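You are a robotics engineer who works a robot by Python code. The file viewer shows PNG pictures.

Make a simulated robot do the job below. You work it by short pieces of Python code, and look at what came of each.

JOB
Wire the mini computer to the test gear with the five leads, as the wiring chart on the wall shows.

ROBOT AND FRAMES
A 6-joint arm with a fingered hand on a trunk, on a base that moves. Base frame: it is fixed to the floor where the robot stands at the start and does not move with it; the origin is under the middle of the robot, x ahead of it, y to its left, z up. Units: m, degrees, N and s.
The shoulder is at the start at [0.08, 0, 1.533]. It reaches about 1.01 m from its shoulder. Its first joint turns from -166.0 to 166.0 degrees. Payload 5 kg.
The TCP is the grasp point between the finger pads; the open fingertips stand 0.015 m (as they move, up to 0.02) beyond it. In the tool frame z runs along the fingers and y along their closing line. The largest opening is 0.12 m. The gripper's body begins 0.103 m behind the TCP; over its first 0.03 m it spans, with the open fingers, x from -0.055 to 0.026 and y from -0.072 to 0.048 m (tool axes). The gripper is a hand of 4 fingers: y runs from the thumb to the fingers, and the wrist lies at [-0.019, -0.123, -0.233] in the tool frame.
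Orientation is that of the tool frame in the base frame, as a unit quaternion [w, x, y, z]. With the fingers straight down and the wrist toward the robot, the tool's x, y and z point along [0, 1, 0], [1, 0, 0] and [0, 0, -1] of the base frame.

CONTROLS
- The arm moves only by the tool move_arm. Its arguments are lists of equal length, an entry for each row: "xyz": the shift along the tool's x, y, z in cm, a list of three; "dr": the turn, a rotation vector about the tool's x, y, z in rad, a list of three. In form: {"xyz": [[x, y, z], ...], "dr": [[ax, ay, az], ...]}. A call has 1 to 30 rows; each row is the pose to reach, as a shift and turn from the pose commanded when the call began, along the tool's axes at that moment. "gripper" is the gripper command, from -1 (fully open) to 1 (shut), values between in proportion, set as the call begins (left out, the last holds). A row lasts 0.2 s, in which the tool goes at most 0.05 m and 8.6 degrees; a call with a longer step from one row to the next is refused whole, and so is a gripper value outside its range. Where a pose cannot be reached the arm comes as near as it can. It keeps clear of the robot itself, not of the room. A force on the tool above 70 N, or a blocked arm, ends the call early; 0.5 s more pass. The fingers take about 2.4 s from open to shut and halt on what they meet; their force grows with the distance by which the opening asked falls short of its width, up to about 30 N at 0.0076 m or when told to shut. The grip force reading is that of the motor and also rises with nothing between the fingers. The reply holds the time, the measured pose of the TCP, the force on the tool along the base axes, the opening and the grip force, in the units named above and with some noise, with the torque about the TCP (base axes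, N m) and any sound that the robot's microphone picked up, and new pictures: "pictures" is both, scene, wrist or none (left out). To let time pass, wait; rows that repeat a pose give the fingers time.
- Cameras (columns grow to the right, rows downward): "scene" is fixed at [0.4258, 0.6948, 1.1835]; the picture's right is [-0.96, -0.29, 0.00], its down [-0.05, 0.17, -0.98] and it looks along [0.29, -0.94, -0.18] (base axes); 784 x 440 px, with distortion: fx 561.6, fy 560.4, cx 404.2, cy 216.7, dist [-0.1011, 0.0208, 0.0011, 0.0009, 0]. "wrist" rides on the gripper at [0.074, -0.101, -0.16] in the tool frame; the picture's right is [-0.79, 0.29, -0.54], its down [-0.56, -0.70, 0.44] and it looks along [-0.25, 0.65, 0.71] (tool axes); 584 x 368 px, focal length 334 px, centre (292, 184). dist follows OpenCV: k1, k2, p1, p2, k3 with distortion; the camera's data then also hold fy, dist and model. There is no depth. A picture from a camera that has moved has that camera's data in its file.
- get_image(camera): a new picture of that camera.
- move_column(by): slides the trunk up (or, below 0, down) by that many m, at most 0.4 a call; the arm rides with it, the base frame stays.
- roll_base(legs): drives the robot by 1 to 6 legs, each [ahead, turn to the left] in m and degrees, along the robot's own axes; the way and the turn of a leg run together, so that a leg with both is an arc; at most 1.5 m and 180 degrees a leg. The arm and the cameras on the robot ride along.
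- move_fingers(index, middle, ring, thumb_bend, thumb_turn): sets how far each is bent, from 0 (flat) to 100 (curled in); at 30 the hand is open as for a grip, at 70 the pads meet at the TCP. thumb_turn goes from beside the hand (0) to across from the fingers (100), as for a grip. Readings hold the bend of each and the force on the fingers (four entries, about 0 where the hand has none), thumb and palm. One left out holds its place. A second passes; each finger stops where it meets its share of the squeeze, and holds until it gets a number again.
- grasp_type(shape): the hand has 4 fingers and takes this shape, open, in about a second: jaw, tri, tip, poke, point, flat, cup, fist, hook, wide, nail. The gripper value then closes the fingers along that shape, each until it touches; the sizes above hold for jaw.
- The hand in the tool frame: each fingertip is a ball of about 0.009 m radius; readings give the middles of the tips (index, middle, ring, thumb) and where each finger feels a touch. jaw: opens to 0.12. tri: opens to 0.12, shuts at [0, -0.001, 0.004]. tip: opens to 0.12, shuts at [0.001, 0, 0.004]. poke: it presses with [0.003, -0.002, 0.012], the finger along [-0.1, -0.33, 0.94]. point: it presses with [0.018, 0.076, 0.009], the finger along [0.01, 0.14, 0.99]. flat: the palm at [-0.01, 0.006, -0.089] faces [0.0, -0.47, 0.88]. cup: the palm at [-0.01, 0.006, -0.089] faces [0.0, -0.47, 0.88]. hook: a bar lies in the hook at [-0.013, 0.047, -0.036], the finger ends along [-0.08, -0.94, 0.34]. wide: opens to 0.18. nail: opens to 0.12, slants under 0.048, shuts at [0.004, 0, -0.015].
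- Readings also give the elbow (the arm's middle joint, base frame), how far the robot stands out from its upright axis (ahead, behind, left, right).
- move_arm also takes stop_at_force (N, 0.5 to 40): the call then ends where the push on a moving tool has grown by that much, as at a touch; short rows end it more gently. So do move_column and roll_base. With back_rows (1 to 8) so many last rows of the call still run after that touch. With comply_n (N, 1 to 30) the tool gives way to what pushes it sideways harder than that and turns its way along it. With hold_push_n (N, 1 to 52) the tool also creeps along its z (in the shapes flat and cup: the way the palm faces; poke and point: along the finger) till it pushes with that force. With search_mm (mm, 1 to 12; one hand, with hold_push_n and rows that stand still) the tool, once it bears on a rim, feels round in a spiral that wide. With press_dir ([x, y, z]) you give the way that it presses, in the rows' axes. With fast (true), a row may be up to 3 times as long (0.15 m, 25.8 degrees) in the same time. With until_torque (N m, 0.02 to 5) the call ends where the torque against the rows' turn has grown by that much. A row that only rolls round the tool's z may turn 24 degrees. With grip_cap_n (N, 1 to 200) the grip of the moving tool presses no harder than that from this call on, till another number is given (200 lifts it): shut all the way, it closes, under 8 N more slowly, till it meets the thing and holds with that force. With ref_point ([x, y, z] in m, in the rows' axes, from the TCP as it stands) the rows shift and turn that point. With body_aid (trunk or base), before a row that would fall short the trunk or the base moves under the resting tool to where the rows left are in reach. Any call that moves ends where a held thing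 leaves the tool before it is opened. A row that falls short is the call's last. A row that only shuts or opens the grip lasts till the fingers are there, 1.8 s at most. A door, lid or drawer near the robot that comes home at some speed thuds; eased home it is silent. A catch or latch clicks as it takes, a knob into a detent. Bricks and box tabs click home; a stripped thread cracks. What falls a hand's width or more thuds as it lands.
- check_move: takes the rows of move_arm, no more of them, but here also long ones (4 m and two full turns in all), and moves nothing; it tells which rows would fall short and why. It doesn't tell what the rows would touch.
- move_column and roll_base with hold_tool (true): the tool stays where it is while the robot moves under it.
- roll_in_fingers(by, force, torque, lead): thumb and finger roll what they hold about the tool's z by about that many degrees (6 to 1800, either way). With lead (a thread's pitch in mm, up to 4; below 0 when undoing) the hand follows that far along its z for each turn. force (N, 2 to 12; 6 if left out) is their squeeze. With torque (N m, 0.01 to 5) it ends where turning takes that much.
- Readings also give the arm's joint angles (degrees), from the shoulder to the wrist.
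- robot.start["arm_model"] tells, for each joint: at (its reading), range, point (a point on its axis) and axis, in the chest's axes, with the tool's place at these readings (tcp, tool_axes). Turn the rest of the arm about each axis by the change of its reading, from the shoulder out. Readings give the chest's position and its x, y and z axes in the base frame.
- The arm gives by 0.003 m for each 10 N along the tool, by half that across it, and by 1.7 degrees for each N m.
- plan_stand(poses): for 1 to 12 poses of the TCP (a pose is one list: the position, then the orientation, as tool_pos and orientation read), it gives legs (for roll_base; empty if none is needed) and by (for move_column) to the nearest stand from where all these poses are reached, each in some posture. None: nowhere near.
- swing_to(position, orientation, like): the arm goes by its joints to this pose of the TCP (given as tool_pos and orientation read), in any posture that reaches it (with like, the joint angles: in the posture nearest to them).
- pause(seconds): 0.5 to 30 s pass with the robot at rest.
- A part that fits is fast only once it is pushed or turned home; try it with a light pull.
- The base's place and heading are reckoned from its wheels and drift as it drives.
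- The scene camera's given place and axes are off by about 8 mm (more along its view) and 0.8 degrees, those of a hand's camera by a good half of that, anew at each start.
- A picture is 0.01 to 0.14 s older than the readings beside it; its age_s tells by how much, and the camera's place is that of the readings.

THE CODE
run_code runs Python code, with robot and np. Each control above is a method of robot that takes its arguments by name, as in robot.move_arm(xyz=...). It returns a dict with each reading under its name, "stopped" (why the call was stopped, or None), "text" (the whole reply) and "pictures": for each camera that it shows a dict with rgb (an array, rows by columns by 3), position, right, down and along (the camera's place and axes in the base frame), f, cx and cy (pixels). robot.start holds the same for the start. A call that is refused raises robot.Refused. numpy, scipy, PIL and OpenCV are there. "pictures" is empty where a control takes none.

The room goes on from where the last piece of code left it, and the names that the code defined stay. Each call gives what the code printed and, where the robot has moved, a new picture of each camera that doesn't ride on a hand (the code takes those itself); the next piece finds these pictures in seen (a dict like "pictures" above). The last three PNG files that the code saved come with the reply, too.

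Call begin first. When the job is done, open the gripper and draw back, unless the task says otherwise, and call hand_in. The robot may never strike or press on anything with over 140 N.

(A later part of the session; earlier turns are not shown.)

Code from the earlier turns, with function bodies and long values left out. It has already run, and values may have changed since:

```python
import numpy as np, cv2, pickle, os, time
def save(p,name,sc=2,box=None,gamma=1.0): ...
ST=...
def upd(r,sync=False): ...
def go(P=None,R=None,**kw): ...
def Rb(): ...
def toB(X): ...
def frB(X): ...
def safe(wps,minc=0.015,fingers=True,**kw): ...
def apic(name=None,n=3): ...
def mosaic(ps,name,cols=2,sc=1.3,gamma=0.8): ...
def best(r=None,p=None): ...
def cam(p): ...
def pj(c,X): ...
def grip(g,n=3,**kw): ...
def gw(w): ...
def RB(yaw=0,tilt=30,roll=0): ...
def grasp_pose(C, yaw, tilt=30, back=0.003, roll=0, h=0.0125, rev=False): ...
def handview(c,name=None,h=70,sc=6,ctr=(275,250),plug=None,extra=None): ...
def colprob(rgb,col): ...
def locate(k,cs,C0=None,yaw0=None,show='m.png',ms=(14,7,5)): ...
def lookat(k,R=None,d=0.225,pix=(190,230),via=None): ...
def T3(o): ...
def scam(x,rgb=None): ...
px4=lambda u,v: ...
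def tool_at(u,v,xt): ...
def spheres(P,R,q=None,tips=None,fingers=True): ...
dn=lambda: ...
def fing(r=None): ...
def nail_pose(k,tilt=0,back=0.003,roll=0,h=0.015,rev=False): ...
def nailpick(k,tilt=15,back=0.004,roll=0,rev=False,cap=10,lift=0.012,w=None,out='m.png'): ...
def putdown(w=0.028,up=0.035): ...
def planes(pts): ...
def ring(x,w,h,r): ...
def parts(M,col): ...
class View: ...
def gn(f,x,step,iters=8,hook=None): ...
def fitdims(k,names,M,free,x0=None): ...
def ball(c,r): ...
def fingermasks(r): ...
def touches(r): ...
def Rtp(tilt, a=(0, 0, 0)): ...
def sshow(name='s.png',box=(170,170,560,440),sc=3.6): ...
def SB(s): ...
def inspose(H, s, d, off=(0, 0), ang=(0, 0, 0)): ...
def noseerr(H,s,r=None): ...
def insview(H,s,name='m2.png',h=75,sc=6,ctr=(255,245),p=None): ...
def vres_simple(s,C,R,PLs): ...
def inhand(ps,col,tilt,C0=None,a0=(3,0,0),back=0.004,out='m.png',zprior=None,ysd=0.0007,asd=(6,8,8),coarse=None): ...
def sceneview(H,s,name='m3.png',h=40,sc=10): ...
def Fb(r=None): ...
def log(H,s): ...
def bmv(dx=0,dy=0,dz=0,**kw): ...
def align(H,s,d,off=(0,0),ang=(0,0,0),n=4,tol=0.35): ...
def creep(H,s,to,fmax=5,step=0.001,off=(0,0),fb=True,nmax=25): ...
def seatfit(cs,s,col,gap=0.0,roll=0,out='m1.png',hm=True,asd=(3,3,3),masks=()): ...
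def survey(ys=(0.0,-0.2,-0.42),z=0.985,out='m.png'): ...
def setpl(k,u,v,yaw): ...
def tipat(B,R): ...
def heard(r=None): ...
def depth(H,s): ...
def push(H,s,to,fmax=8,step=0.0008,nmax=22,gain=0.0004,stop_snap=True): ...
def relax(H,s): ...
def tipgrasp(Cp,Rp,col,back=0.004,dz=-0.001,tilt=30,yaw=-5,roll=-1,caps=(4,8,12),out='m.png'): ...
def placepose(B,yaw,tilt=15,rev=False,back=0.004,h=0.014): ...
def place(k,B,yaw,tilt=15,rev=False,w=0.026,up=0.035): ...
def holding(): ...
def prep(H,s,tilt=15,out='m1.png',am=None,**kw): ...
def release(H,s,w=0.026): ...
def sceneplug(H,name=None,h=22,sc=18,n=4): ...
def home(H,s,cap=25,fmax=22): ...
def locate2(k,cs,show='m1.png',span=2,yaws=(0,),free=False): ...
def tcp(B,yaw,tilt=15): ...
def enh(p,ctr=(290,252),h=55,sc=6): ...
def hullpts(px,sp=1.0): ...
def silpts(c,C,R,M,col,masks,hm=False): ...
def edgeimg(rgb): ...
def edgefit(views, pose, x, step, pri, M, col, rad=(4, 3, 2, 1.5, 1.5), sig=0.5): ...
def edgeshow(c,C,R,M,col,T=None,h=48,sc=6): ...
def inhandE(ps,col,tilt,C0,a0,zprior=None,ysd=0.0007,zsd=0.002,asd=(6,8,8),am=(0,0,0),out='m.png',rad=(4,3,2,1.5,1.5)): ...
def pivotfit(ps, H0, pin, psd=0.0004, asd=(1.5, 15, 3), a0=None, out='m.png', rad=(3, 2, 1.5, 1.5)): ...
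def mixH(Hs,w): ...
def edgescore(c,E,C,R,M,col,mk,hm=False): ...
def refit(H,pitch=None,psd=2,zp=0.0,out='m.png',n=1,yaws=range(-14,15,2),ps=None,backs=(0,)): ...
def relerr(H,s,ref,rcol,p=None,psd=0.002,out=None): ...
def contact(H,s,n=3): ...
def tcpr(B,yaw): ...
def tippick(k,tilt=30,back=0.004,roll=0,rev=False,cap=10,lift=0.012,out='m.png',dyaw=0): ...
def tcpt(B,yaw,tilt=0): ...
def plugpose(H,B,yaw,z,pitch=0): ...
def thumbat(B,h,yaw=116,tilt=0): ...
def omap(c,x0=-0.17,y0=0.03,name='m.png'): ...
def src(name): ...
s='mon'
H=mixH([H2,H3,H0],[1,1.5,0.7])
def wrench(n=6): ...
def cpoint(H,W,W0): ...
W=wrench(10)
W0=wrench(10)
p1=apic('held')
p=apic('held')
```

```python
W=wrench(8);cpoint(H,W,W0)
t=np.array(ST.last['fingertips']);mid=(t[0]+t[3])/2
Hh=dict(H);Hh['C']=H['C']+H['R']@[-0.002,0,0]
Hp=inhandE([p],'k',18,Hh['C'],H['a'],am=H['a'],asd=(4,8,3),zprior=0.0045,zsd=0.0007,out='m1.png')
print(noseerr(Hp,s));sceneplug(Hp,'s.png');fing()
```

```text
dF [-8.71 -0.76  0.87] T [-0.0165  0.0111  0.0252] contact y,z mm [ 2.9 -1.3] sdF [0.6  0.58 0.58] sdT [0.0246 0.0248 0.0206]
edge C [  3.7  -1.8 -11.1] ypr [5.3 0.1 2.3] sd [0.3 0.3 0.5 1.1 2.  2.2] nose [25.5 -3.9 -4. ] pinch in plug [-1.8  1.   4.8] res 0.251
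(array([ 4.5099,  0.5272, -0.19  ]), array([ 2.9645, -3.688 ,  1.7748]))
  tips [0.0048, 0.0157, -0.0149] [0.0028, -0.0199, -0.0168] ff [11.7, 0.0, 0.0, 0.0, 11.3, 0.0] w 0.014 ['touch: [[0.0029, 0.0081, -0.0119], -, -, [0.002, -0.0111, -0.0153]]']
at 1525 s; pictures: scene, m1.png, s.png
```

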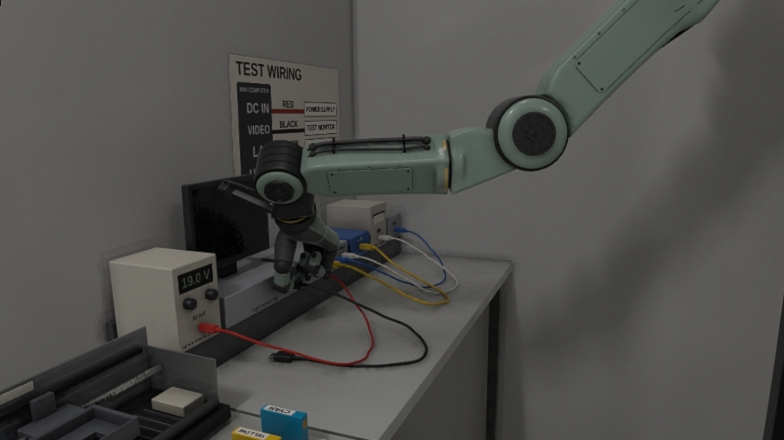

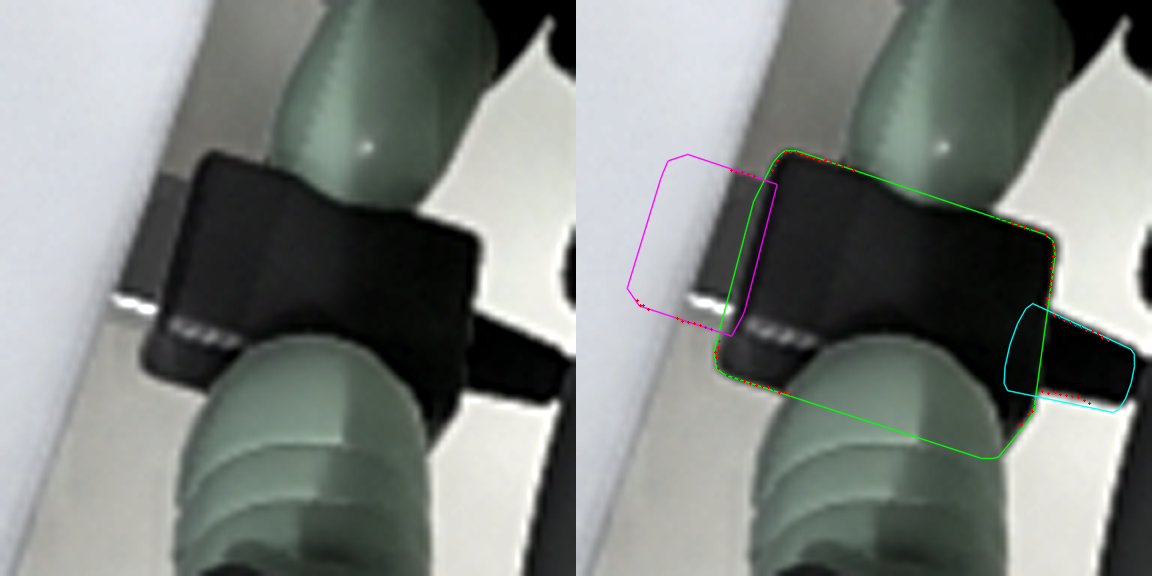

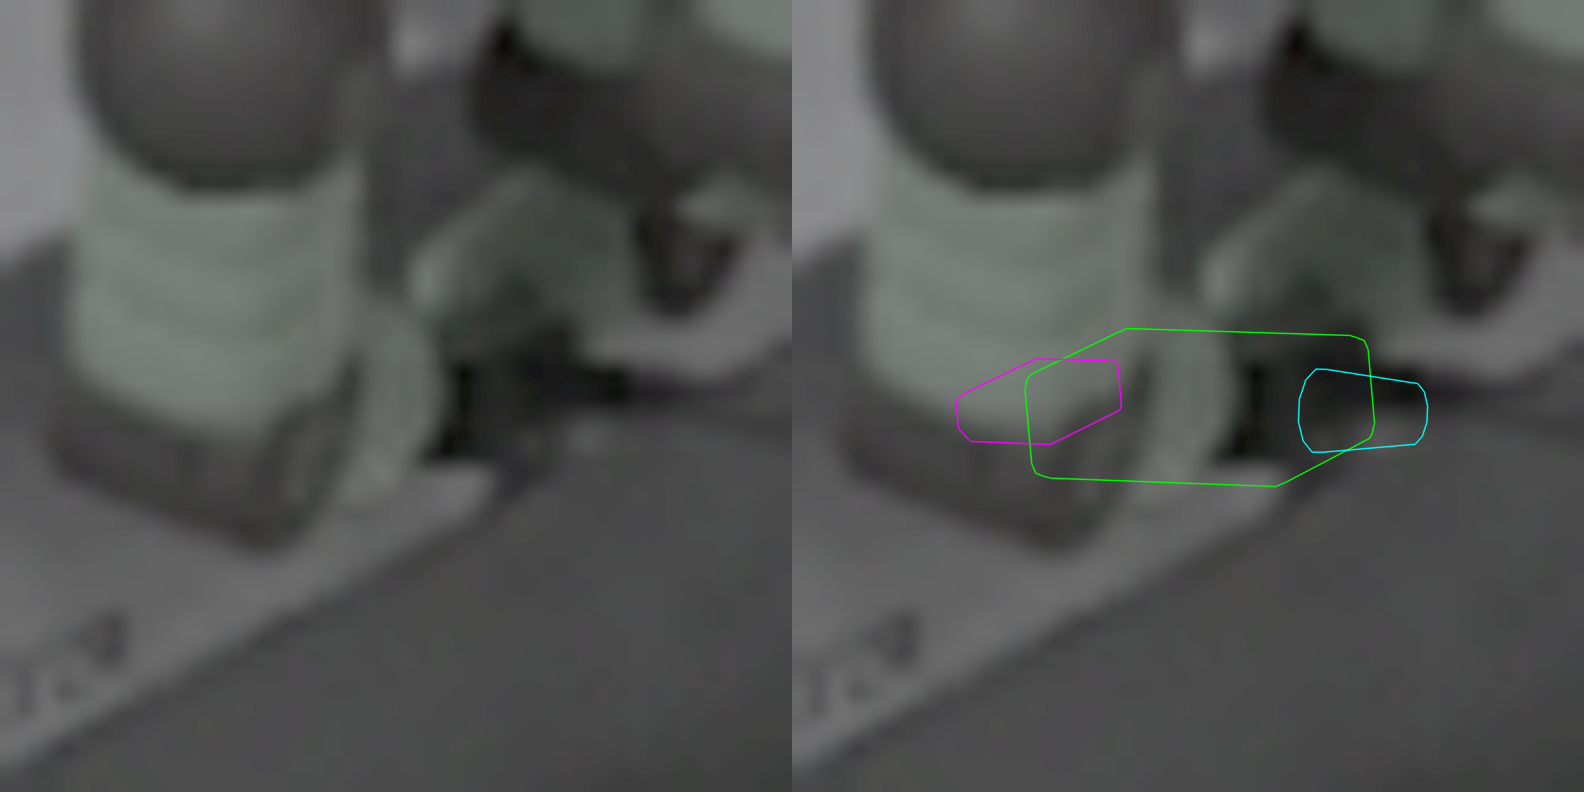

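```python
for i in range(3):
    bmv(0,0.0003,-0.0007,hold=4);log(H,s)
    if Fb()[2]>2.6: break
p=apic('held')
Hp=inhandE([p],'k',18,Hp['C'],Hp['a'],am=Hp['a'],asd=(4,8,3),zprior=0.0045,zsd=0.0007,out='m1.png')
print(noseerr(Hp,s));sceneplug(Hp,'s.png');fing()
```

```text
nose [ 6.6 -0.3  1. ] ang [-0.3 -0.1  0.1] F [-8.6 -1.2  1.2] ff 11.8 11.3 tips [  4.8  15.7 -14.9   2.8 -19.9 -16.8]  
nose [ 6.1 -0.3 -0.2] ang [-0.3 -0.2  0.1] F [-8.4 -1.2  1.7] ff 12.0 11.1 tips [  5.8  14.7 -15.3   2.8 -19.9 -16.8]  
nose [6.9 0.  0.2] ang [-0.3 -0.1  0.1] F [-8.1 -0.7  1.9] ff 12.0 11.3 tips [  5.8  14.7 -15.3   2.8 -19.9 -16.8]  
edge C [  4.   -1.7 -11.2] ypr [3.4 3.2 3.4] sd [0.3 0.3 0.5 1.1 1.8 2.1] nose [26.1 -3.  -5.4] pinch in plug [-0.9  1.1  4.7] res 0.214
(array([5.5569, 0.1811, 0.352 ]), array([ 1.1149, -0.5575,  2.8419]))
  tips [0.0058, 0.0147, -0.0153] [0.0028, -0.0199, -0.0168] ff [12.0, 0.0, 0.0, 0.2, 11.3, 0.0] w 0.0144 ['touch: [[0.0032, 0.0076, -0.0116], -, -, [0.0019, -0.0114, -0.015]]']
at 1528 s; pictures: scene, m1.png, s.png
```

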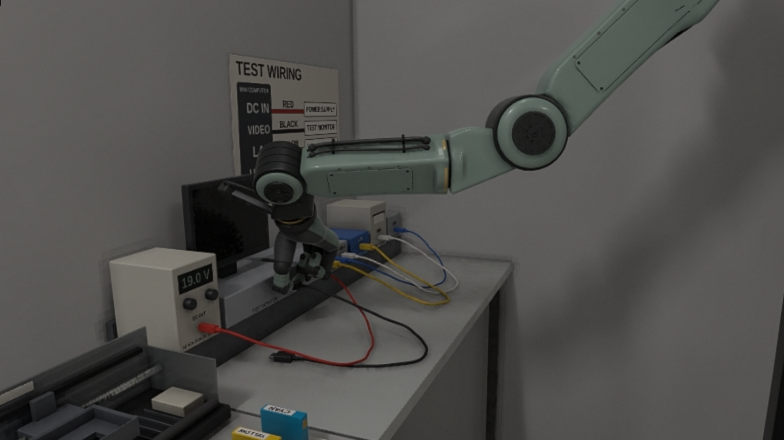

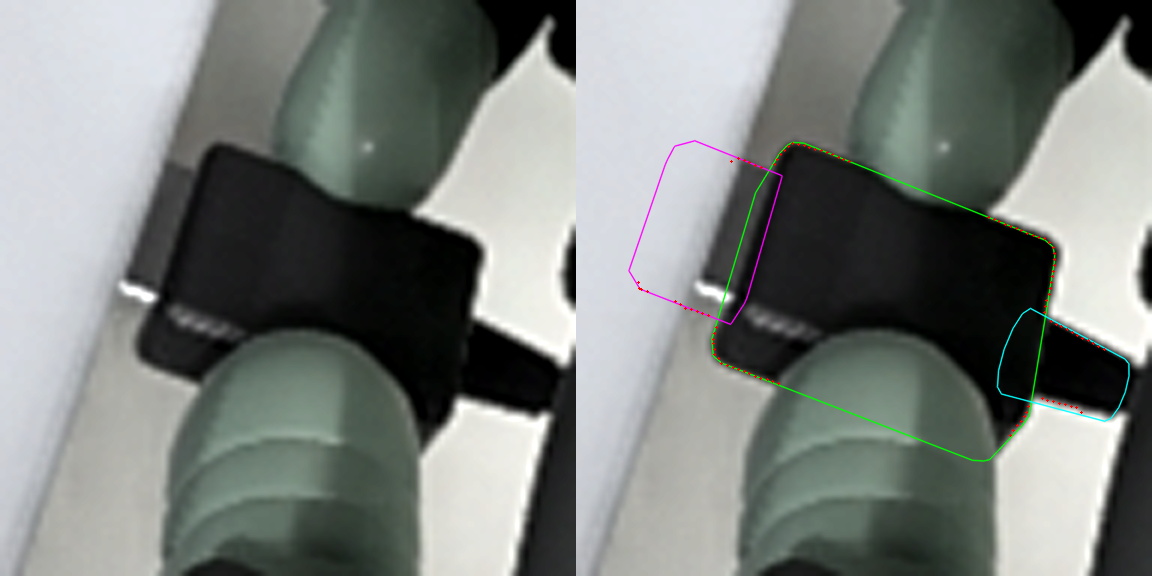

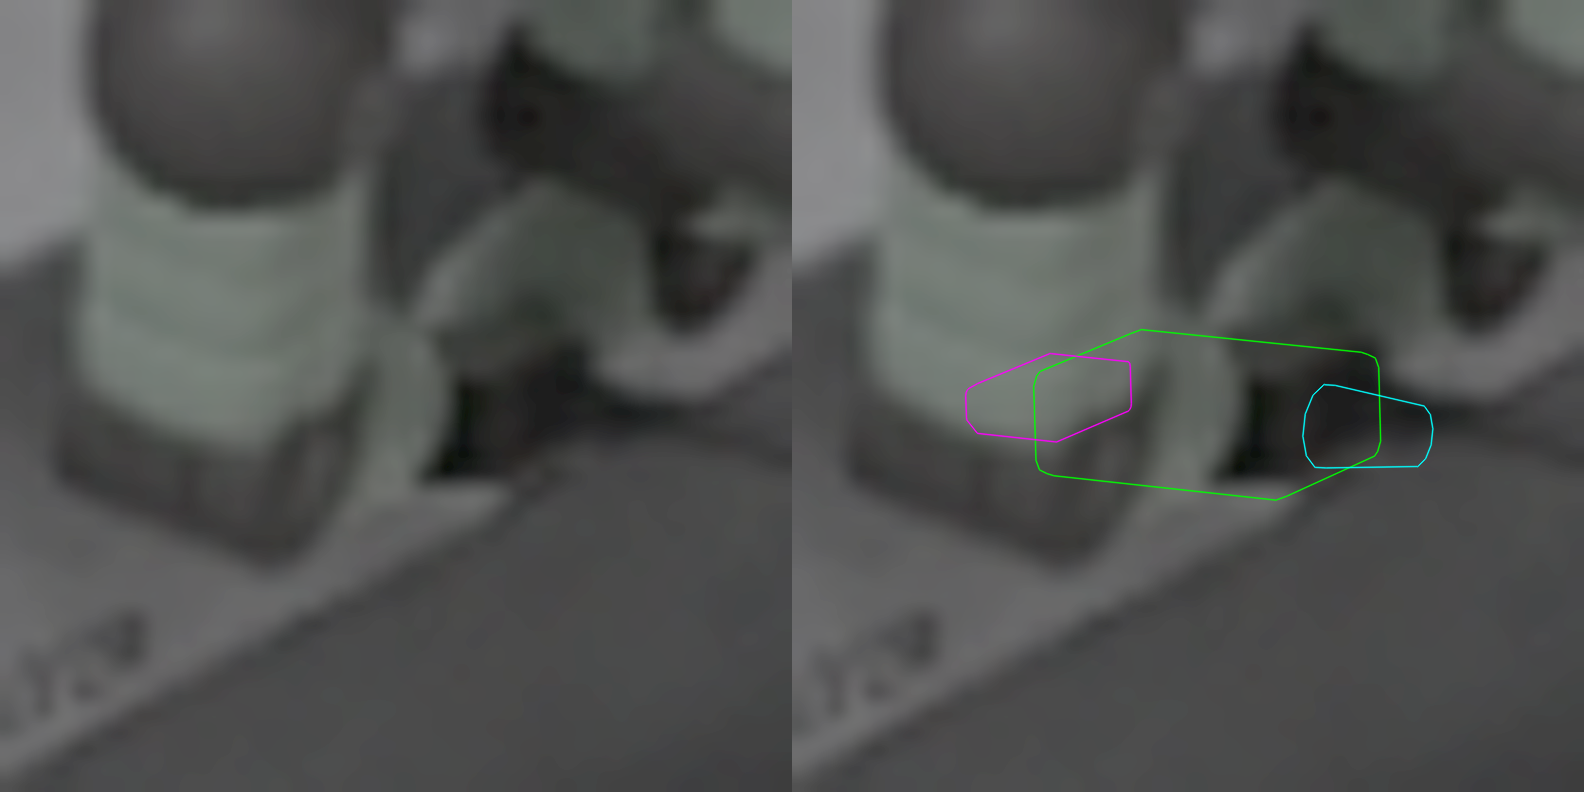

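```python
def push2(H,s,to,fmax=8,step=0.0008,nmax=22,gain=0.0004,kz=0.2,ky=0.0,stop_snap=True):
    for i in range(nmax):
        F=Fb()
        if depth(H,s)>=to*1000 or -F[0]>fmax or ST.last['stopped']: break
        e=F[1:]-np.array([ky,kz])*max(0,-F[0])
        lat=np.sign(e)*np.maximum(np.abs(e)-0.3,0);c=np.clip(lat*gain,-0.0007,0.0007)
        bmv(step*(0.3 if np.abs(lat).max()>0.8+0.1*abs(F[0]) else 1),*c,hold=3);print('d %.1f'%depth(H,s),end=' ');log(H,s)
        if stop_snap and heard(): return True
H=Hp
push2(H,s,0.0060,fmax=9.6,nmax=4,kz=0.24)
p=apic('held')
Hp=inhandE([p],'k',18,Hp['C'],Hp['a'],am=Hp['a'],asd=(4,8,3),zprior=0.0045,zsd=0.0007,out='m1.png')
print(noseerr(Hp,s));fing()
```

```text
d 3.8 nose [ 5.2  0.1 -0.1] ang [ 1.1 -0.6  2.8] F [-8.1 -1.   1.9] ff 12.2 11.4 tips [  5.8  14.7 -15.3   2.8 -19.9 -16.8]  
d 3.9 nose [ 5.5  0.2 -1.2] ang [ 1.2 -0.7  2.9] F [-9.4 -0.3  1.8] ff 11.8 11.7 tips [  5.8  14.7 -15.3   2.8 -19.9 -16.8]  
d 4.6 nose [ 6.3  0.5 -0.7] ang [ 1.2 -0.7  2.9] F [-10.   -0.1   1.7] ff 11.6 11.7 tips [  5.8  14.7 -15.3   2.8 -19.9 -16.8]  
edge C [  3.7  -1.7 -11.4] ypr [3.3 3.5 3.6] sd [0.3 0.3 0.5 1.1 1.8 2.1] nose [26.  -3.  -5.6] pinch in plug [-0.6  1.   4.6] res 0.219
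(array([ 6.0666,  0.5312, -0.5004]), array([ 1.0713, -0.3224,  3.0667]))
  tips [0.0058, 0.0147, -0.0153] [0.0028, -0.0199, -0.0168] ff [11.6, 0.1, 0.0, 0.1, 11.7, 0.0] w 0.0145 ['touch: [[0.0024, 0.0085, -0.0117], -, -, [0.0022, -0.011, -0.0142]]']
at 1531 s; pictures: scene, m1.png
```

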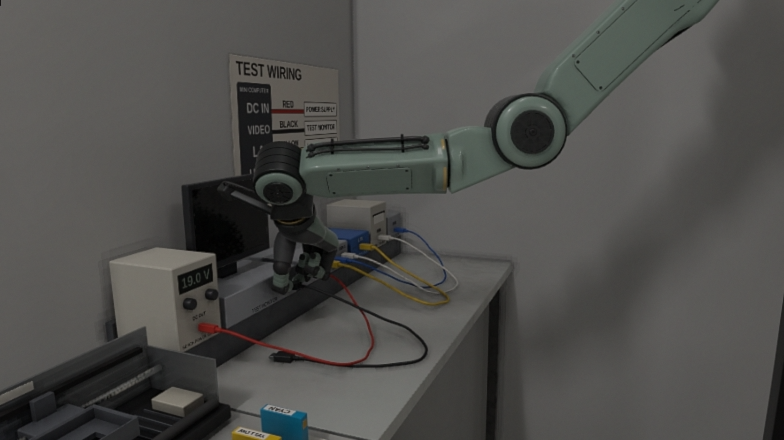

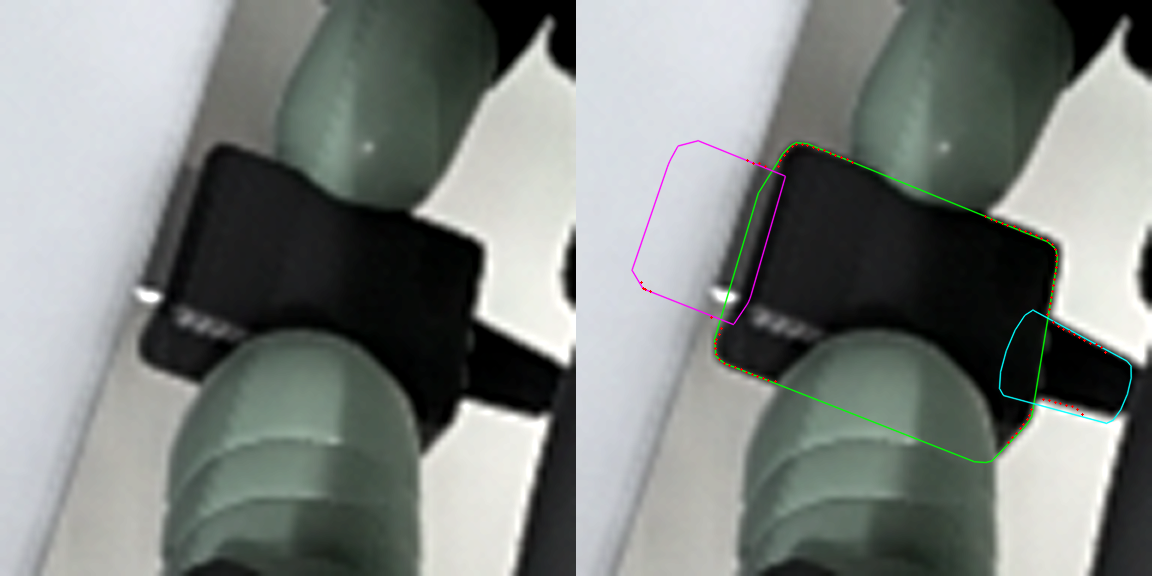

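```python
H=Hp
for i in range(6):
    F=Fb()
    if np.abs(F).max()<0.9: break
    bmv(F[0]*0.00036,F[1]*0.0003,max(0,F[2]-0.2*abs(F[0]))*0.0003+0.00004*abs(F[0]),step=0.002,hold=3);log(H,s)
p1=apic('held')
grip(1,3,grip_cap_n=3);log(H,s)
grip(gw(0.023),6);log(H,s)
p=apic()
mosaic([enh(p1,(275,248),60,6),enh(p,(275,248),60,6)],'m.png',2,1,1);sceneplug(H,'s.png');
```

```text
nose [ 4.9 -0.2  0.6] ang [ 1.  -0.2  3. ] F [-5.  -0.5  0. ] ff 11.3 11.4 tips [  5.8  14.7 -15.3   4.  -19.2 -16.8]  
nose [4.1 1.2 0.3] ang [ 1.1 -0.3  3.1] F [-1.7 -0.   0.5] ff 8.4 8.7 tips [  5.1  13.4 -14.1   4.2 -19.9 -17.1]  
nose [3.1 0.6 0.1] ang [ 1.1 -0.3  3.1] F [ 0.5  0.2 -0.1] ff 5.5 6.0 tips [  4.7  14.6 -15.9   3.5 -19.8 -16.5]  
nose [ 2.8  0.5 -0.5] ang [ 1.1 -0.4  3.1] F [ 0.9  0.3 -0.1] ff 3.7 4.1 tips [  5.3  14.7 -14.6   3.5 -19.8 -16.5]  
nose [2.8 0.4 0.1] ang [ 1.  -0.4  3.1] F [ 0.4  0.2 -0.1] ff 0.1 0.1 tips [  4.   21.  -14.8   2.9 -21.8 -15.7]
at 1537 s; pictures: scene, m.png, s.png
```

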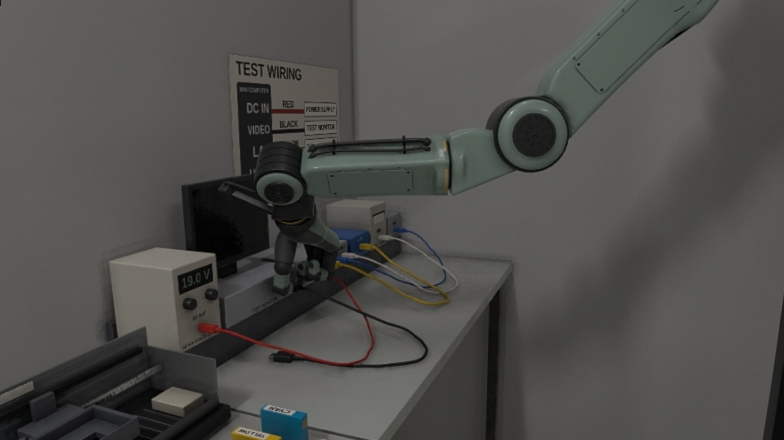

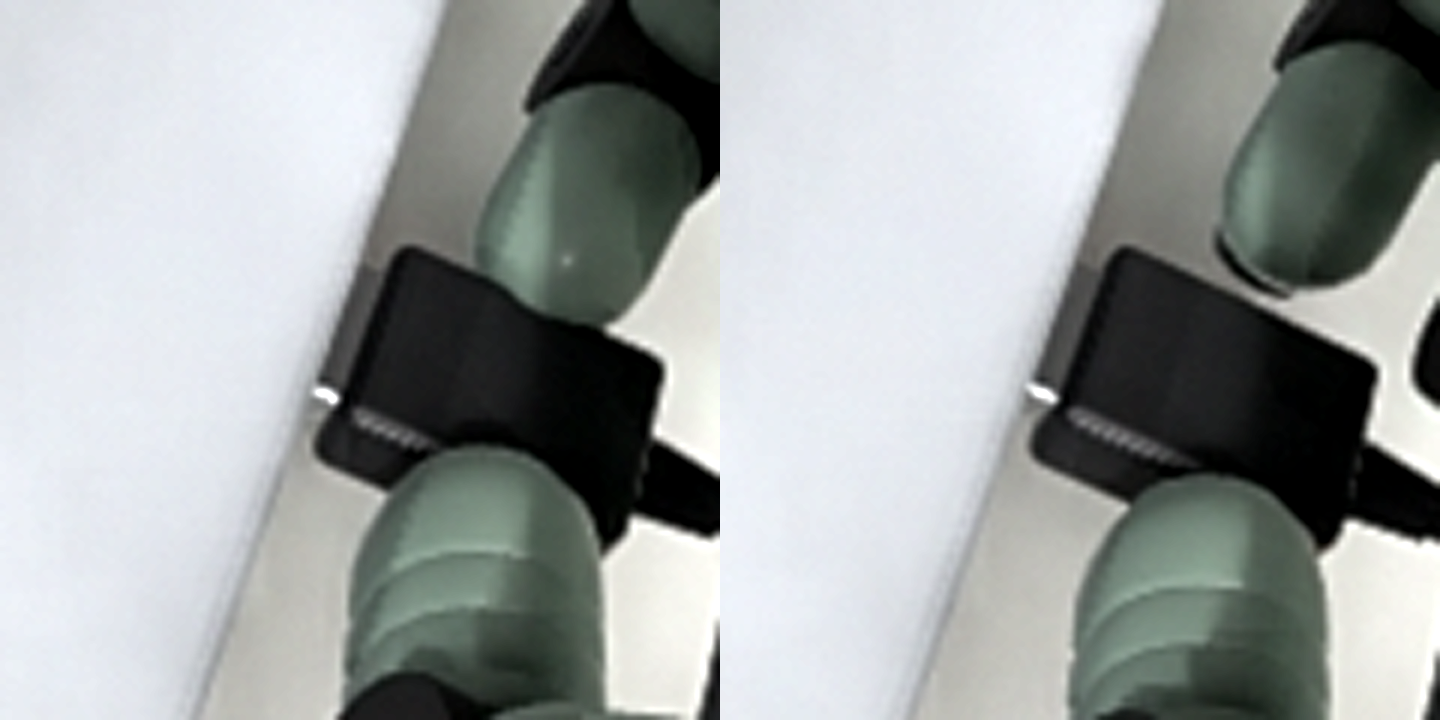

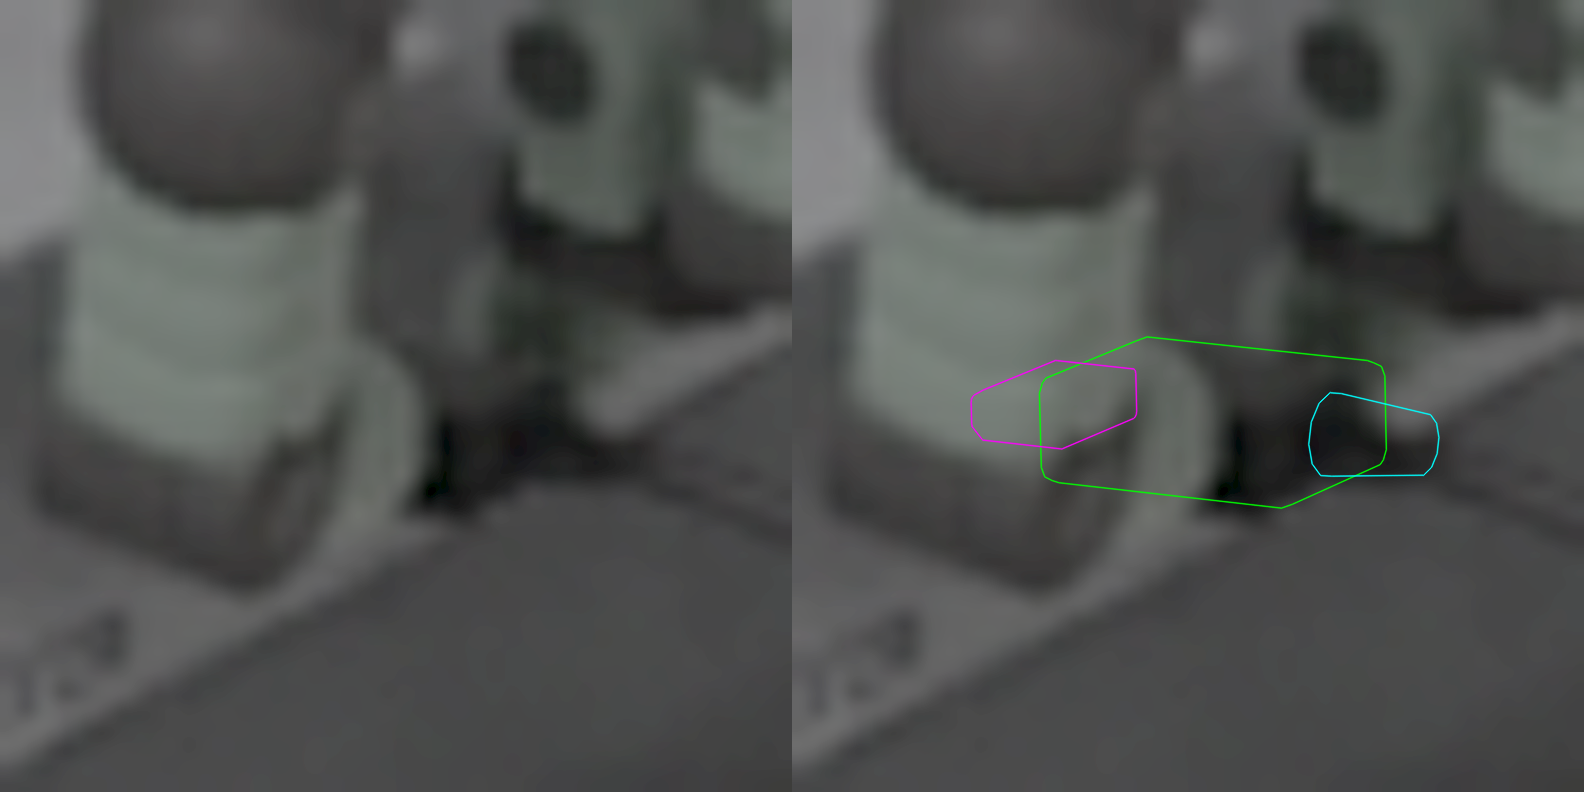

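```python
grip(gw(0.029),4);bmv(-0.002,0,0.014,step=0.004,stop_at_force=5);bmv(-0.025,0,0.035,step=0.012)
y=SB('mon')[1]
safe([(frB((-0.10,y-0.02,0.975)),RB(5,30))],quiet=True,hold=1)
upd(robot.grasp_type(shape='tip'));grip(gw(0.030),10,grip_cap_n=200);fing()
safe([(frB((-0.08,y-0.02,0.942)),RB(10,42))],quiet=True,hold=2)
c1=cam(apic())
safe([(frB((-0.06,y-0.025,0.94)),RB(-3,25))],quiet=True,hold=2)
c2=cam(apic())
Cp,Rp=seatfit([c1,c2],'mon','k',gap=0.0035,psd=0.001,asd=(4,6,4))
print(toB(Cp));save(c1['rgb'],'m.png',1.6);sshow()
```

```text
sim: clear (0.0776, 'dip', 'pc') margin 14.0 err 0.0 q [-24.  14.   0.  99. -45. -97. 108.]
  tips [0.0005, 0.0241, 0.0046] [-0.0001, -0.0251, 0.0034] ff [0.1, 0.1, 0.0, 0.0, 0.1, 0.1] w 0.0309 [] 
sim: clear (0.0656, 'idx', 'pc') margin 27.2 err 0.0 q [-23.   8.   0.  96. -47. -78. 118.]
sim: clear (0.0494, 'thumb', 'monb') margin 16.7 err 0.0 q [-22.  24.   0.  81. -44. -98. 116.]
seat mon front [-3.6  0.7 -0.5] ypr [-0.5  5.4  2.7]
[-0.0174 -0.1388  0.8929]
at 1550 s; pictures: scene, m1.png, m.png, s.png
```

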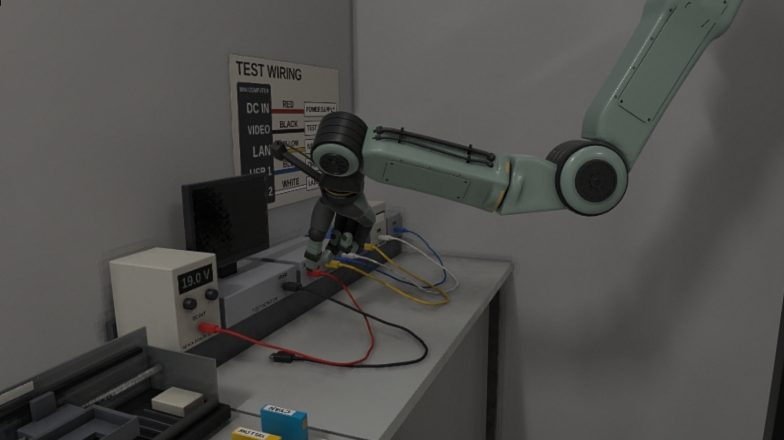

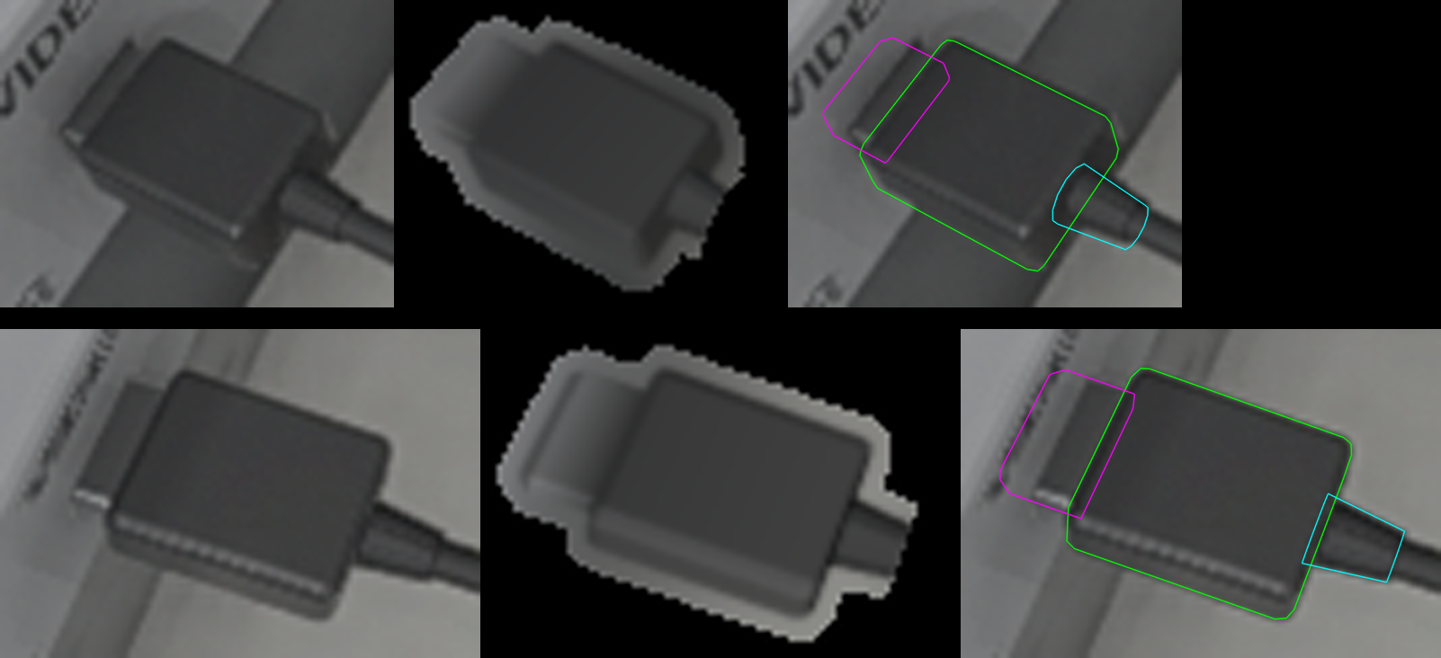

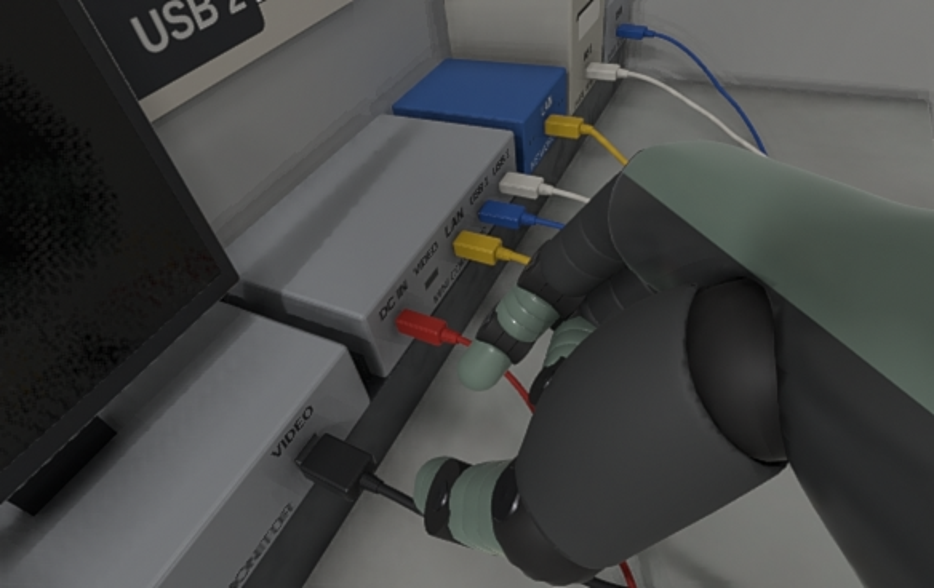

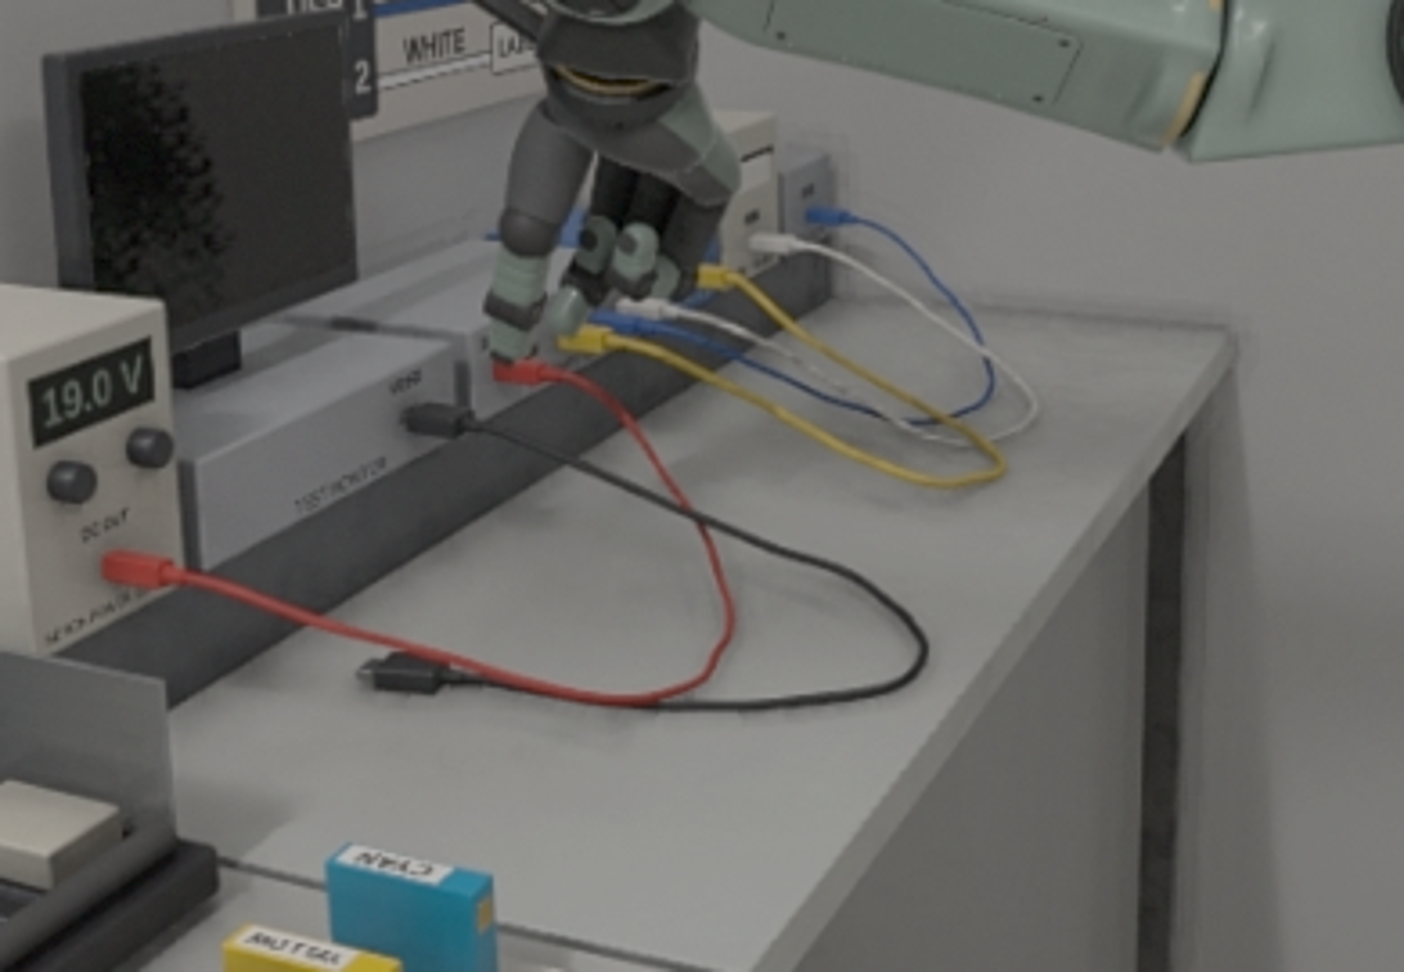

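```python
H=tipgrasp(Cp,Rp,'k',back=0.008,dz=-0.0008,tilt=30,yaw=-4,roll=-2,caps=(4,8,12))
print(H['C']*1000,H['a'],H['nose']*1000);log(H,'mon')
```

```text
sim: clear (0.0159, 'thumb', 'monb') margin 21.1 err 0.0 q [-24.  25.   0.  70. -48. -87. 132.]
settle [-0.2687  0.3856  0.017 ]
tips in plug [[-10.1, -24.9, -0.6], [-7.6, 24.3, -1.5]] [0.0, 0.0, 0.0, 0.0, 0.0, 0.0]
  tips [0.0022, 0.0148, 0.0055] [-0.0001, -0.0197, 0.0041] ff [4.2, 0.1, 0.0, 0.0, 3.4, 0.0] w 0.014 ['touch: [[0.0016, 0.0086, 0.0053], -, -, [0.0006, -0.0122, 0.0044]]'] 
tips in plug [[-7.4, -16.0, -0.6], [-7.6, 18.5, -1.7]] [-0.4 -0.4  0.1]
  tips [0.0011, 0.0154, 0.0065] [-0.0002, -0.0189, 0.0025] ff [7.9, 0.0, 0.1, 0.1, 7.3, 0.0] w 0.0133 ['touch: [[0.0021, 0.0079, 0.0048], -, -, [0.0019, -0.0119, 0.0033]]'] 
tips in plug [[-8.2, -16.8, -2.6], [-8.8, 17.7, -0.9]] [-0.4 -0.7 -0. ]
  tips [0.0024, 0.0146, 0.0054] [0.0008, -0.0198, 0.0037] ff [12.3, 0.1, 0.1, 0.0, 12.0, 0.0] w 0.0128 ['touch: [[0.0019, 0.0082, 0.005], -, -, [0.0014, -0.012, 0.0041]]'] 
tips in plug [[-7.2, -15.8, -0.4], [-7.0, 18.7, -0.9]] [-0.3 -0.3 -0.1]
[ 8.1616 -1.6598  7.599 ] [4.1407 0.0867 1.8876] [28.0337 -3.3196 19.0319]
nose [5.5 0.7 0.3] ang [-0.5  5.4  2.7] F [-0.3 -0.3 -0.1] ff 12.3 12.0 tips [  2.4  14.6   5.4   0.8 -19.8   3.7]
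at 1558 s; pictures: scene, m.png
```

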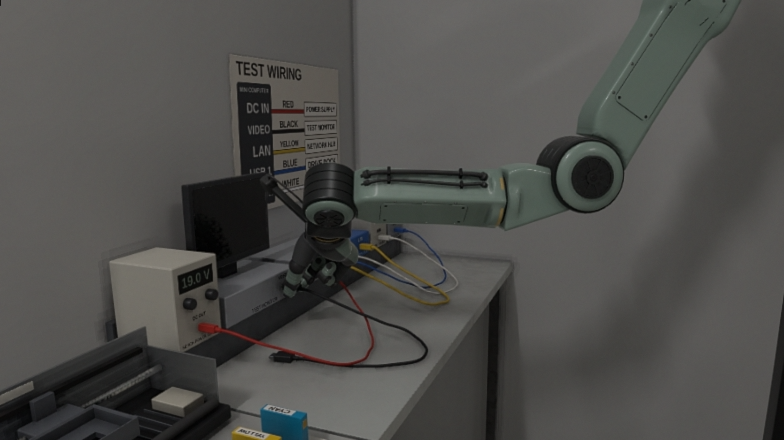

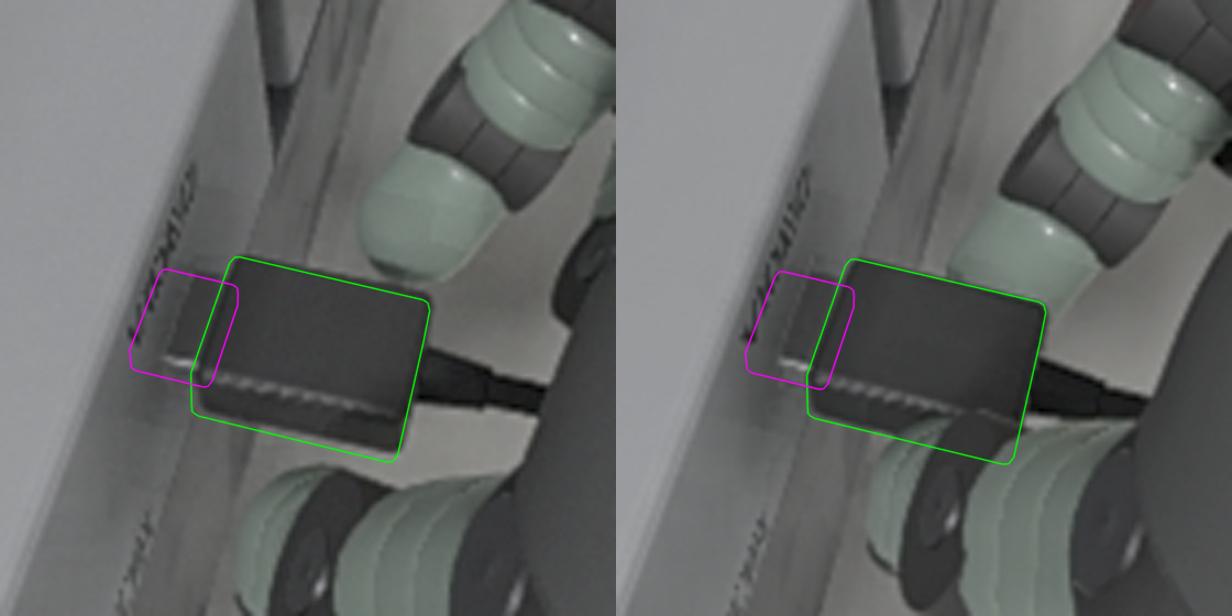

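```python
s='mon'
for i in range(14):
    F=Fb();lat=np.sign(F[1:])*np.maximum(np.abs(F[1:])-0.4,0);c=np.clip(lat*0.0004,-0.0006,0.0006)
    bmv(-0.001,c[0],c[1]-0.00005,hold=2);e=log(H,s)
    if Fb()[0]>12 or (e[0]<-1.5 and abs(Fb()[0])<1): break
if abs(Fb()[0])<1.5: bmv(-0.012,0,0.002,step=0.004,hold=2)
fing();p=apic('held')
H1=refit(H,pitch=0,zp=-0.0008,ps=[p],yaws=range(-6,7,2),out='m1.png')
save(enh(p,(265,248),60,7),'m.png',1)
```

```text
nose [ 5.   0.4 -0. ] ang [-0.5  5.4  2.7] F [ 1.1  0.5 -0.3] ff 12.1 12.2 tips [  2.4  14.6   5.4   0.8 -19.1   4.3]  
nose [ 4.1  1.  -0.2] ang [-0.5  5.4  2.7] F [ 2.5 -0.5  0.6] ff 12.1 12.0 tips [  2.4  14.6   5.4   0.8 -19.1   4.3]  
nose [ 3.2  0.6 -0.8] ang [-0.5  5.4  2.7] F [ 4.6 -0.2  0.8] ff 12.0 12.0 tips [  2.4  14.6   5.4   0.8 -19.1   4.3]  
nose [ 3.3  1.7 -0. ] ang [-0.4  5.5  2.8] F [ 4.6 -0.   0.8] ff 12.3 12.1 tips [  2.4  14.6   5.4   0.8 -19.1   4.3]  
nose [ 0.5  0.3 -0.5] ang [-0.5  5.3  2.7] F [-0.1 -0.1  0.3] ff 12.3 12.2 tips [  2.4  14.6   5.4   0.2 -19.5   3. ]  
nose [-1.   1.8 -1.6] ang [-0.5  5.2  2.7] F [-0.2  0.1  0.2] ff 12.2 12.3 tips [  2.4  14.6   5.4   0.2 -19.5   3. ]  
nose [-1.3  0.6 -2. ] ang [-0.5  5.2  2.7] F [-0.3 -0.6 -0.2] ff 12.3 12.3 tips [  2.4  14.6   5.4   0.2 -19.5   3. ]  
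nose [-3.1  0.6 -0.9] ang [-0.5  5.3  2.7] F [-0.  -0.2 -0. ] ff 12.3 12.3 tips [  1.9  15.3   4.9   0.2 -19.5   3. ]  
  tips [0.0019, 0.0153, 0.0049] [0.0002, -0.0195, 0.003] ff [12.4, 0.1, 0.1, 0.1, 12.2, 0.0] w 0.0129 ['touch: [[0.0018, 0.0091, 0.0057], -, -, [0.0016, -0.011, 0.0036]]'] 
edge C [ 8.1 -1.5  7.1] ypr [2.3 0.  1.6] sd [0.2 0.3 0.6 1.  1.7 1.8] nose [28.  -2.5 18.6] pinch in plug [-7.7  0.6 -0.8] res 0.221
at 1566 s; pictures: scene, m1.png, m.png
```

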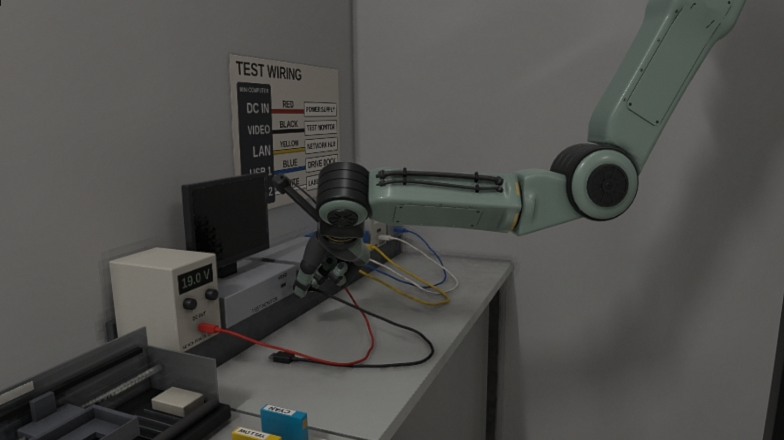

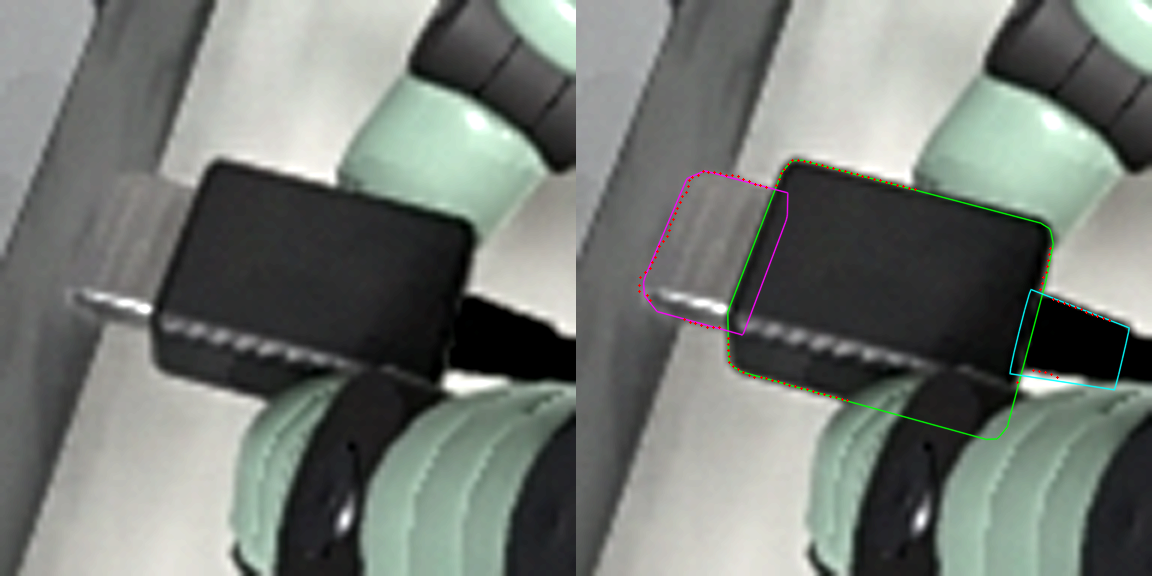

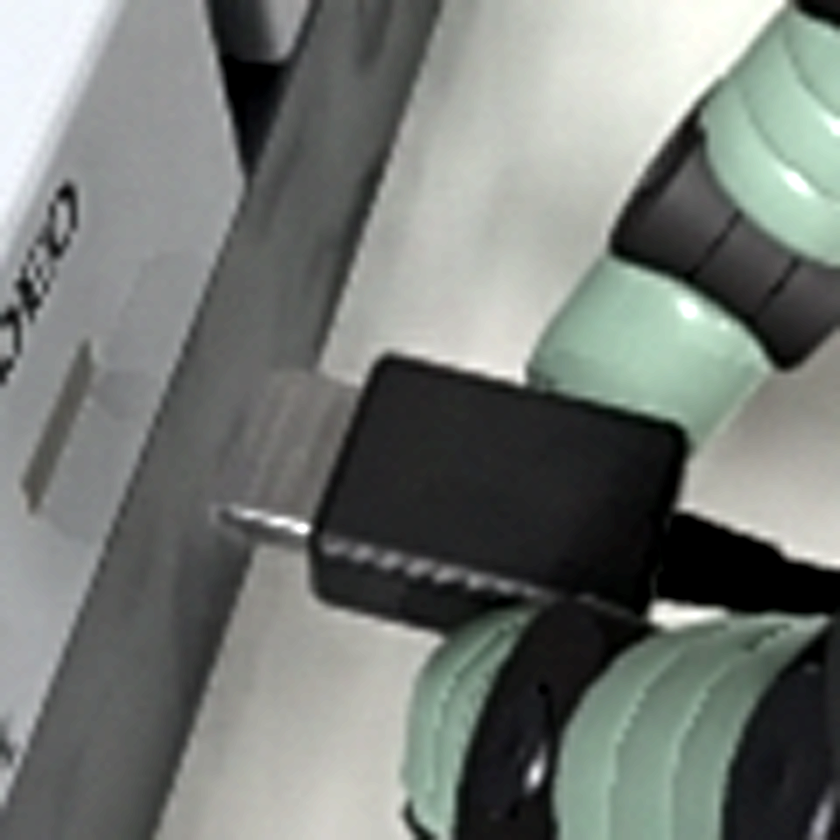

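```python
H=mixH([H,H1],[1,2]);s='vid'
safe([inspose(H,'mon',-0.022,(0,0.035)),inspose(H,s,-0.02,(0,0.035)),inspose(H,s,-0.014,(0,0.016))],quiet=True,minc=0.004,step=0.012,dstep=4,hold=2);fing();log(H,s)
p=apic('held');H2=refit(H,pitch=0,zp=-0.0008,ps=[p],yaws=range(-6,7,2),out='m1.png')
save(p['rgb'],'m.png',1.7);sshow()
```

```text
sim: clear (0.0353, 'thumb', 'pc') margin 20.0 err 0.0 q [-12.  18.   0.  83. -45. -86. 114.]
  tips [0.0019, 0.0153, 0.0049] [0.0013, -0.0193, 0.0031] ff [12.2, 0.0, 0.0, 0.0, 12.3, 0.0] w 0.0134 ['touch: [[0.0018, 0.0095, 0.0048], -, -, [0.0004, -0.0111, 0.0042]]'] 
nose [-14.   -1.2  15. ] ang [-0.   0.1 -0.1] F [ 0.3  0.1 -0.2] ff 12.2 12.3 tips [  1.9  15.3   4.9   1.3 -19.3   3.1]  
edge C [ 8.2 -1.6  6.9] ypr [1.9 0.8 1.2] sd [0.2 0.4 0.6 1.  1.6 1.8] nose [28.3 -2.4 18.1] pinch in plug [-7.2  0.4 -0.7] res 0.195
at 1570 s; pictures: scene, m1.png, m.png, s.png
```

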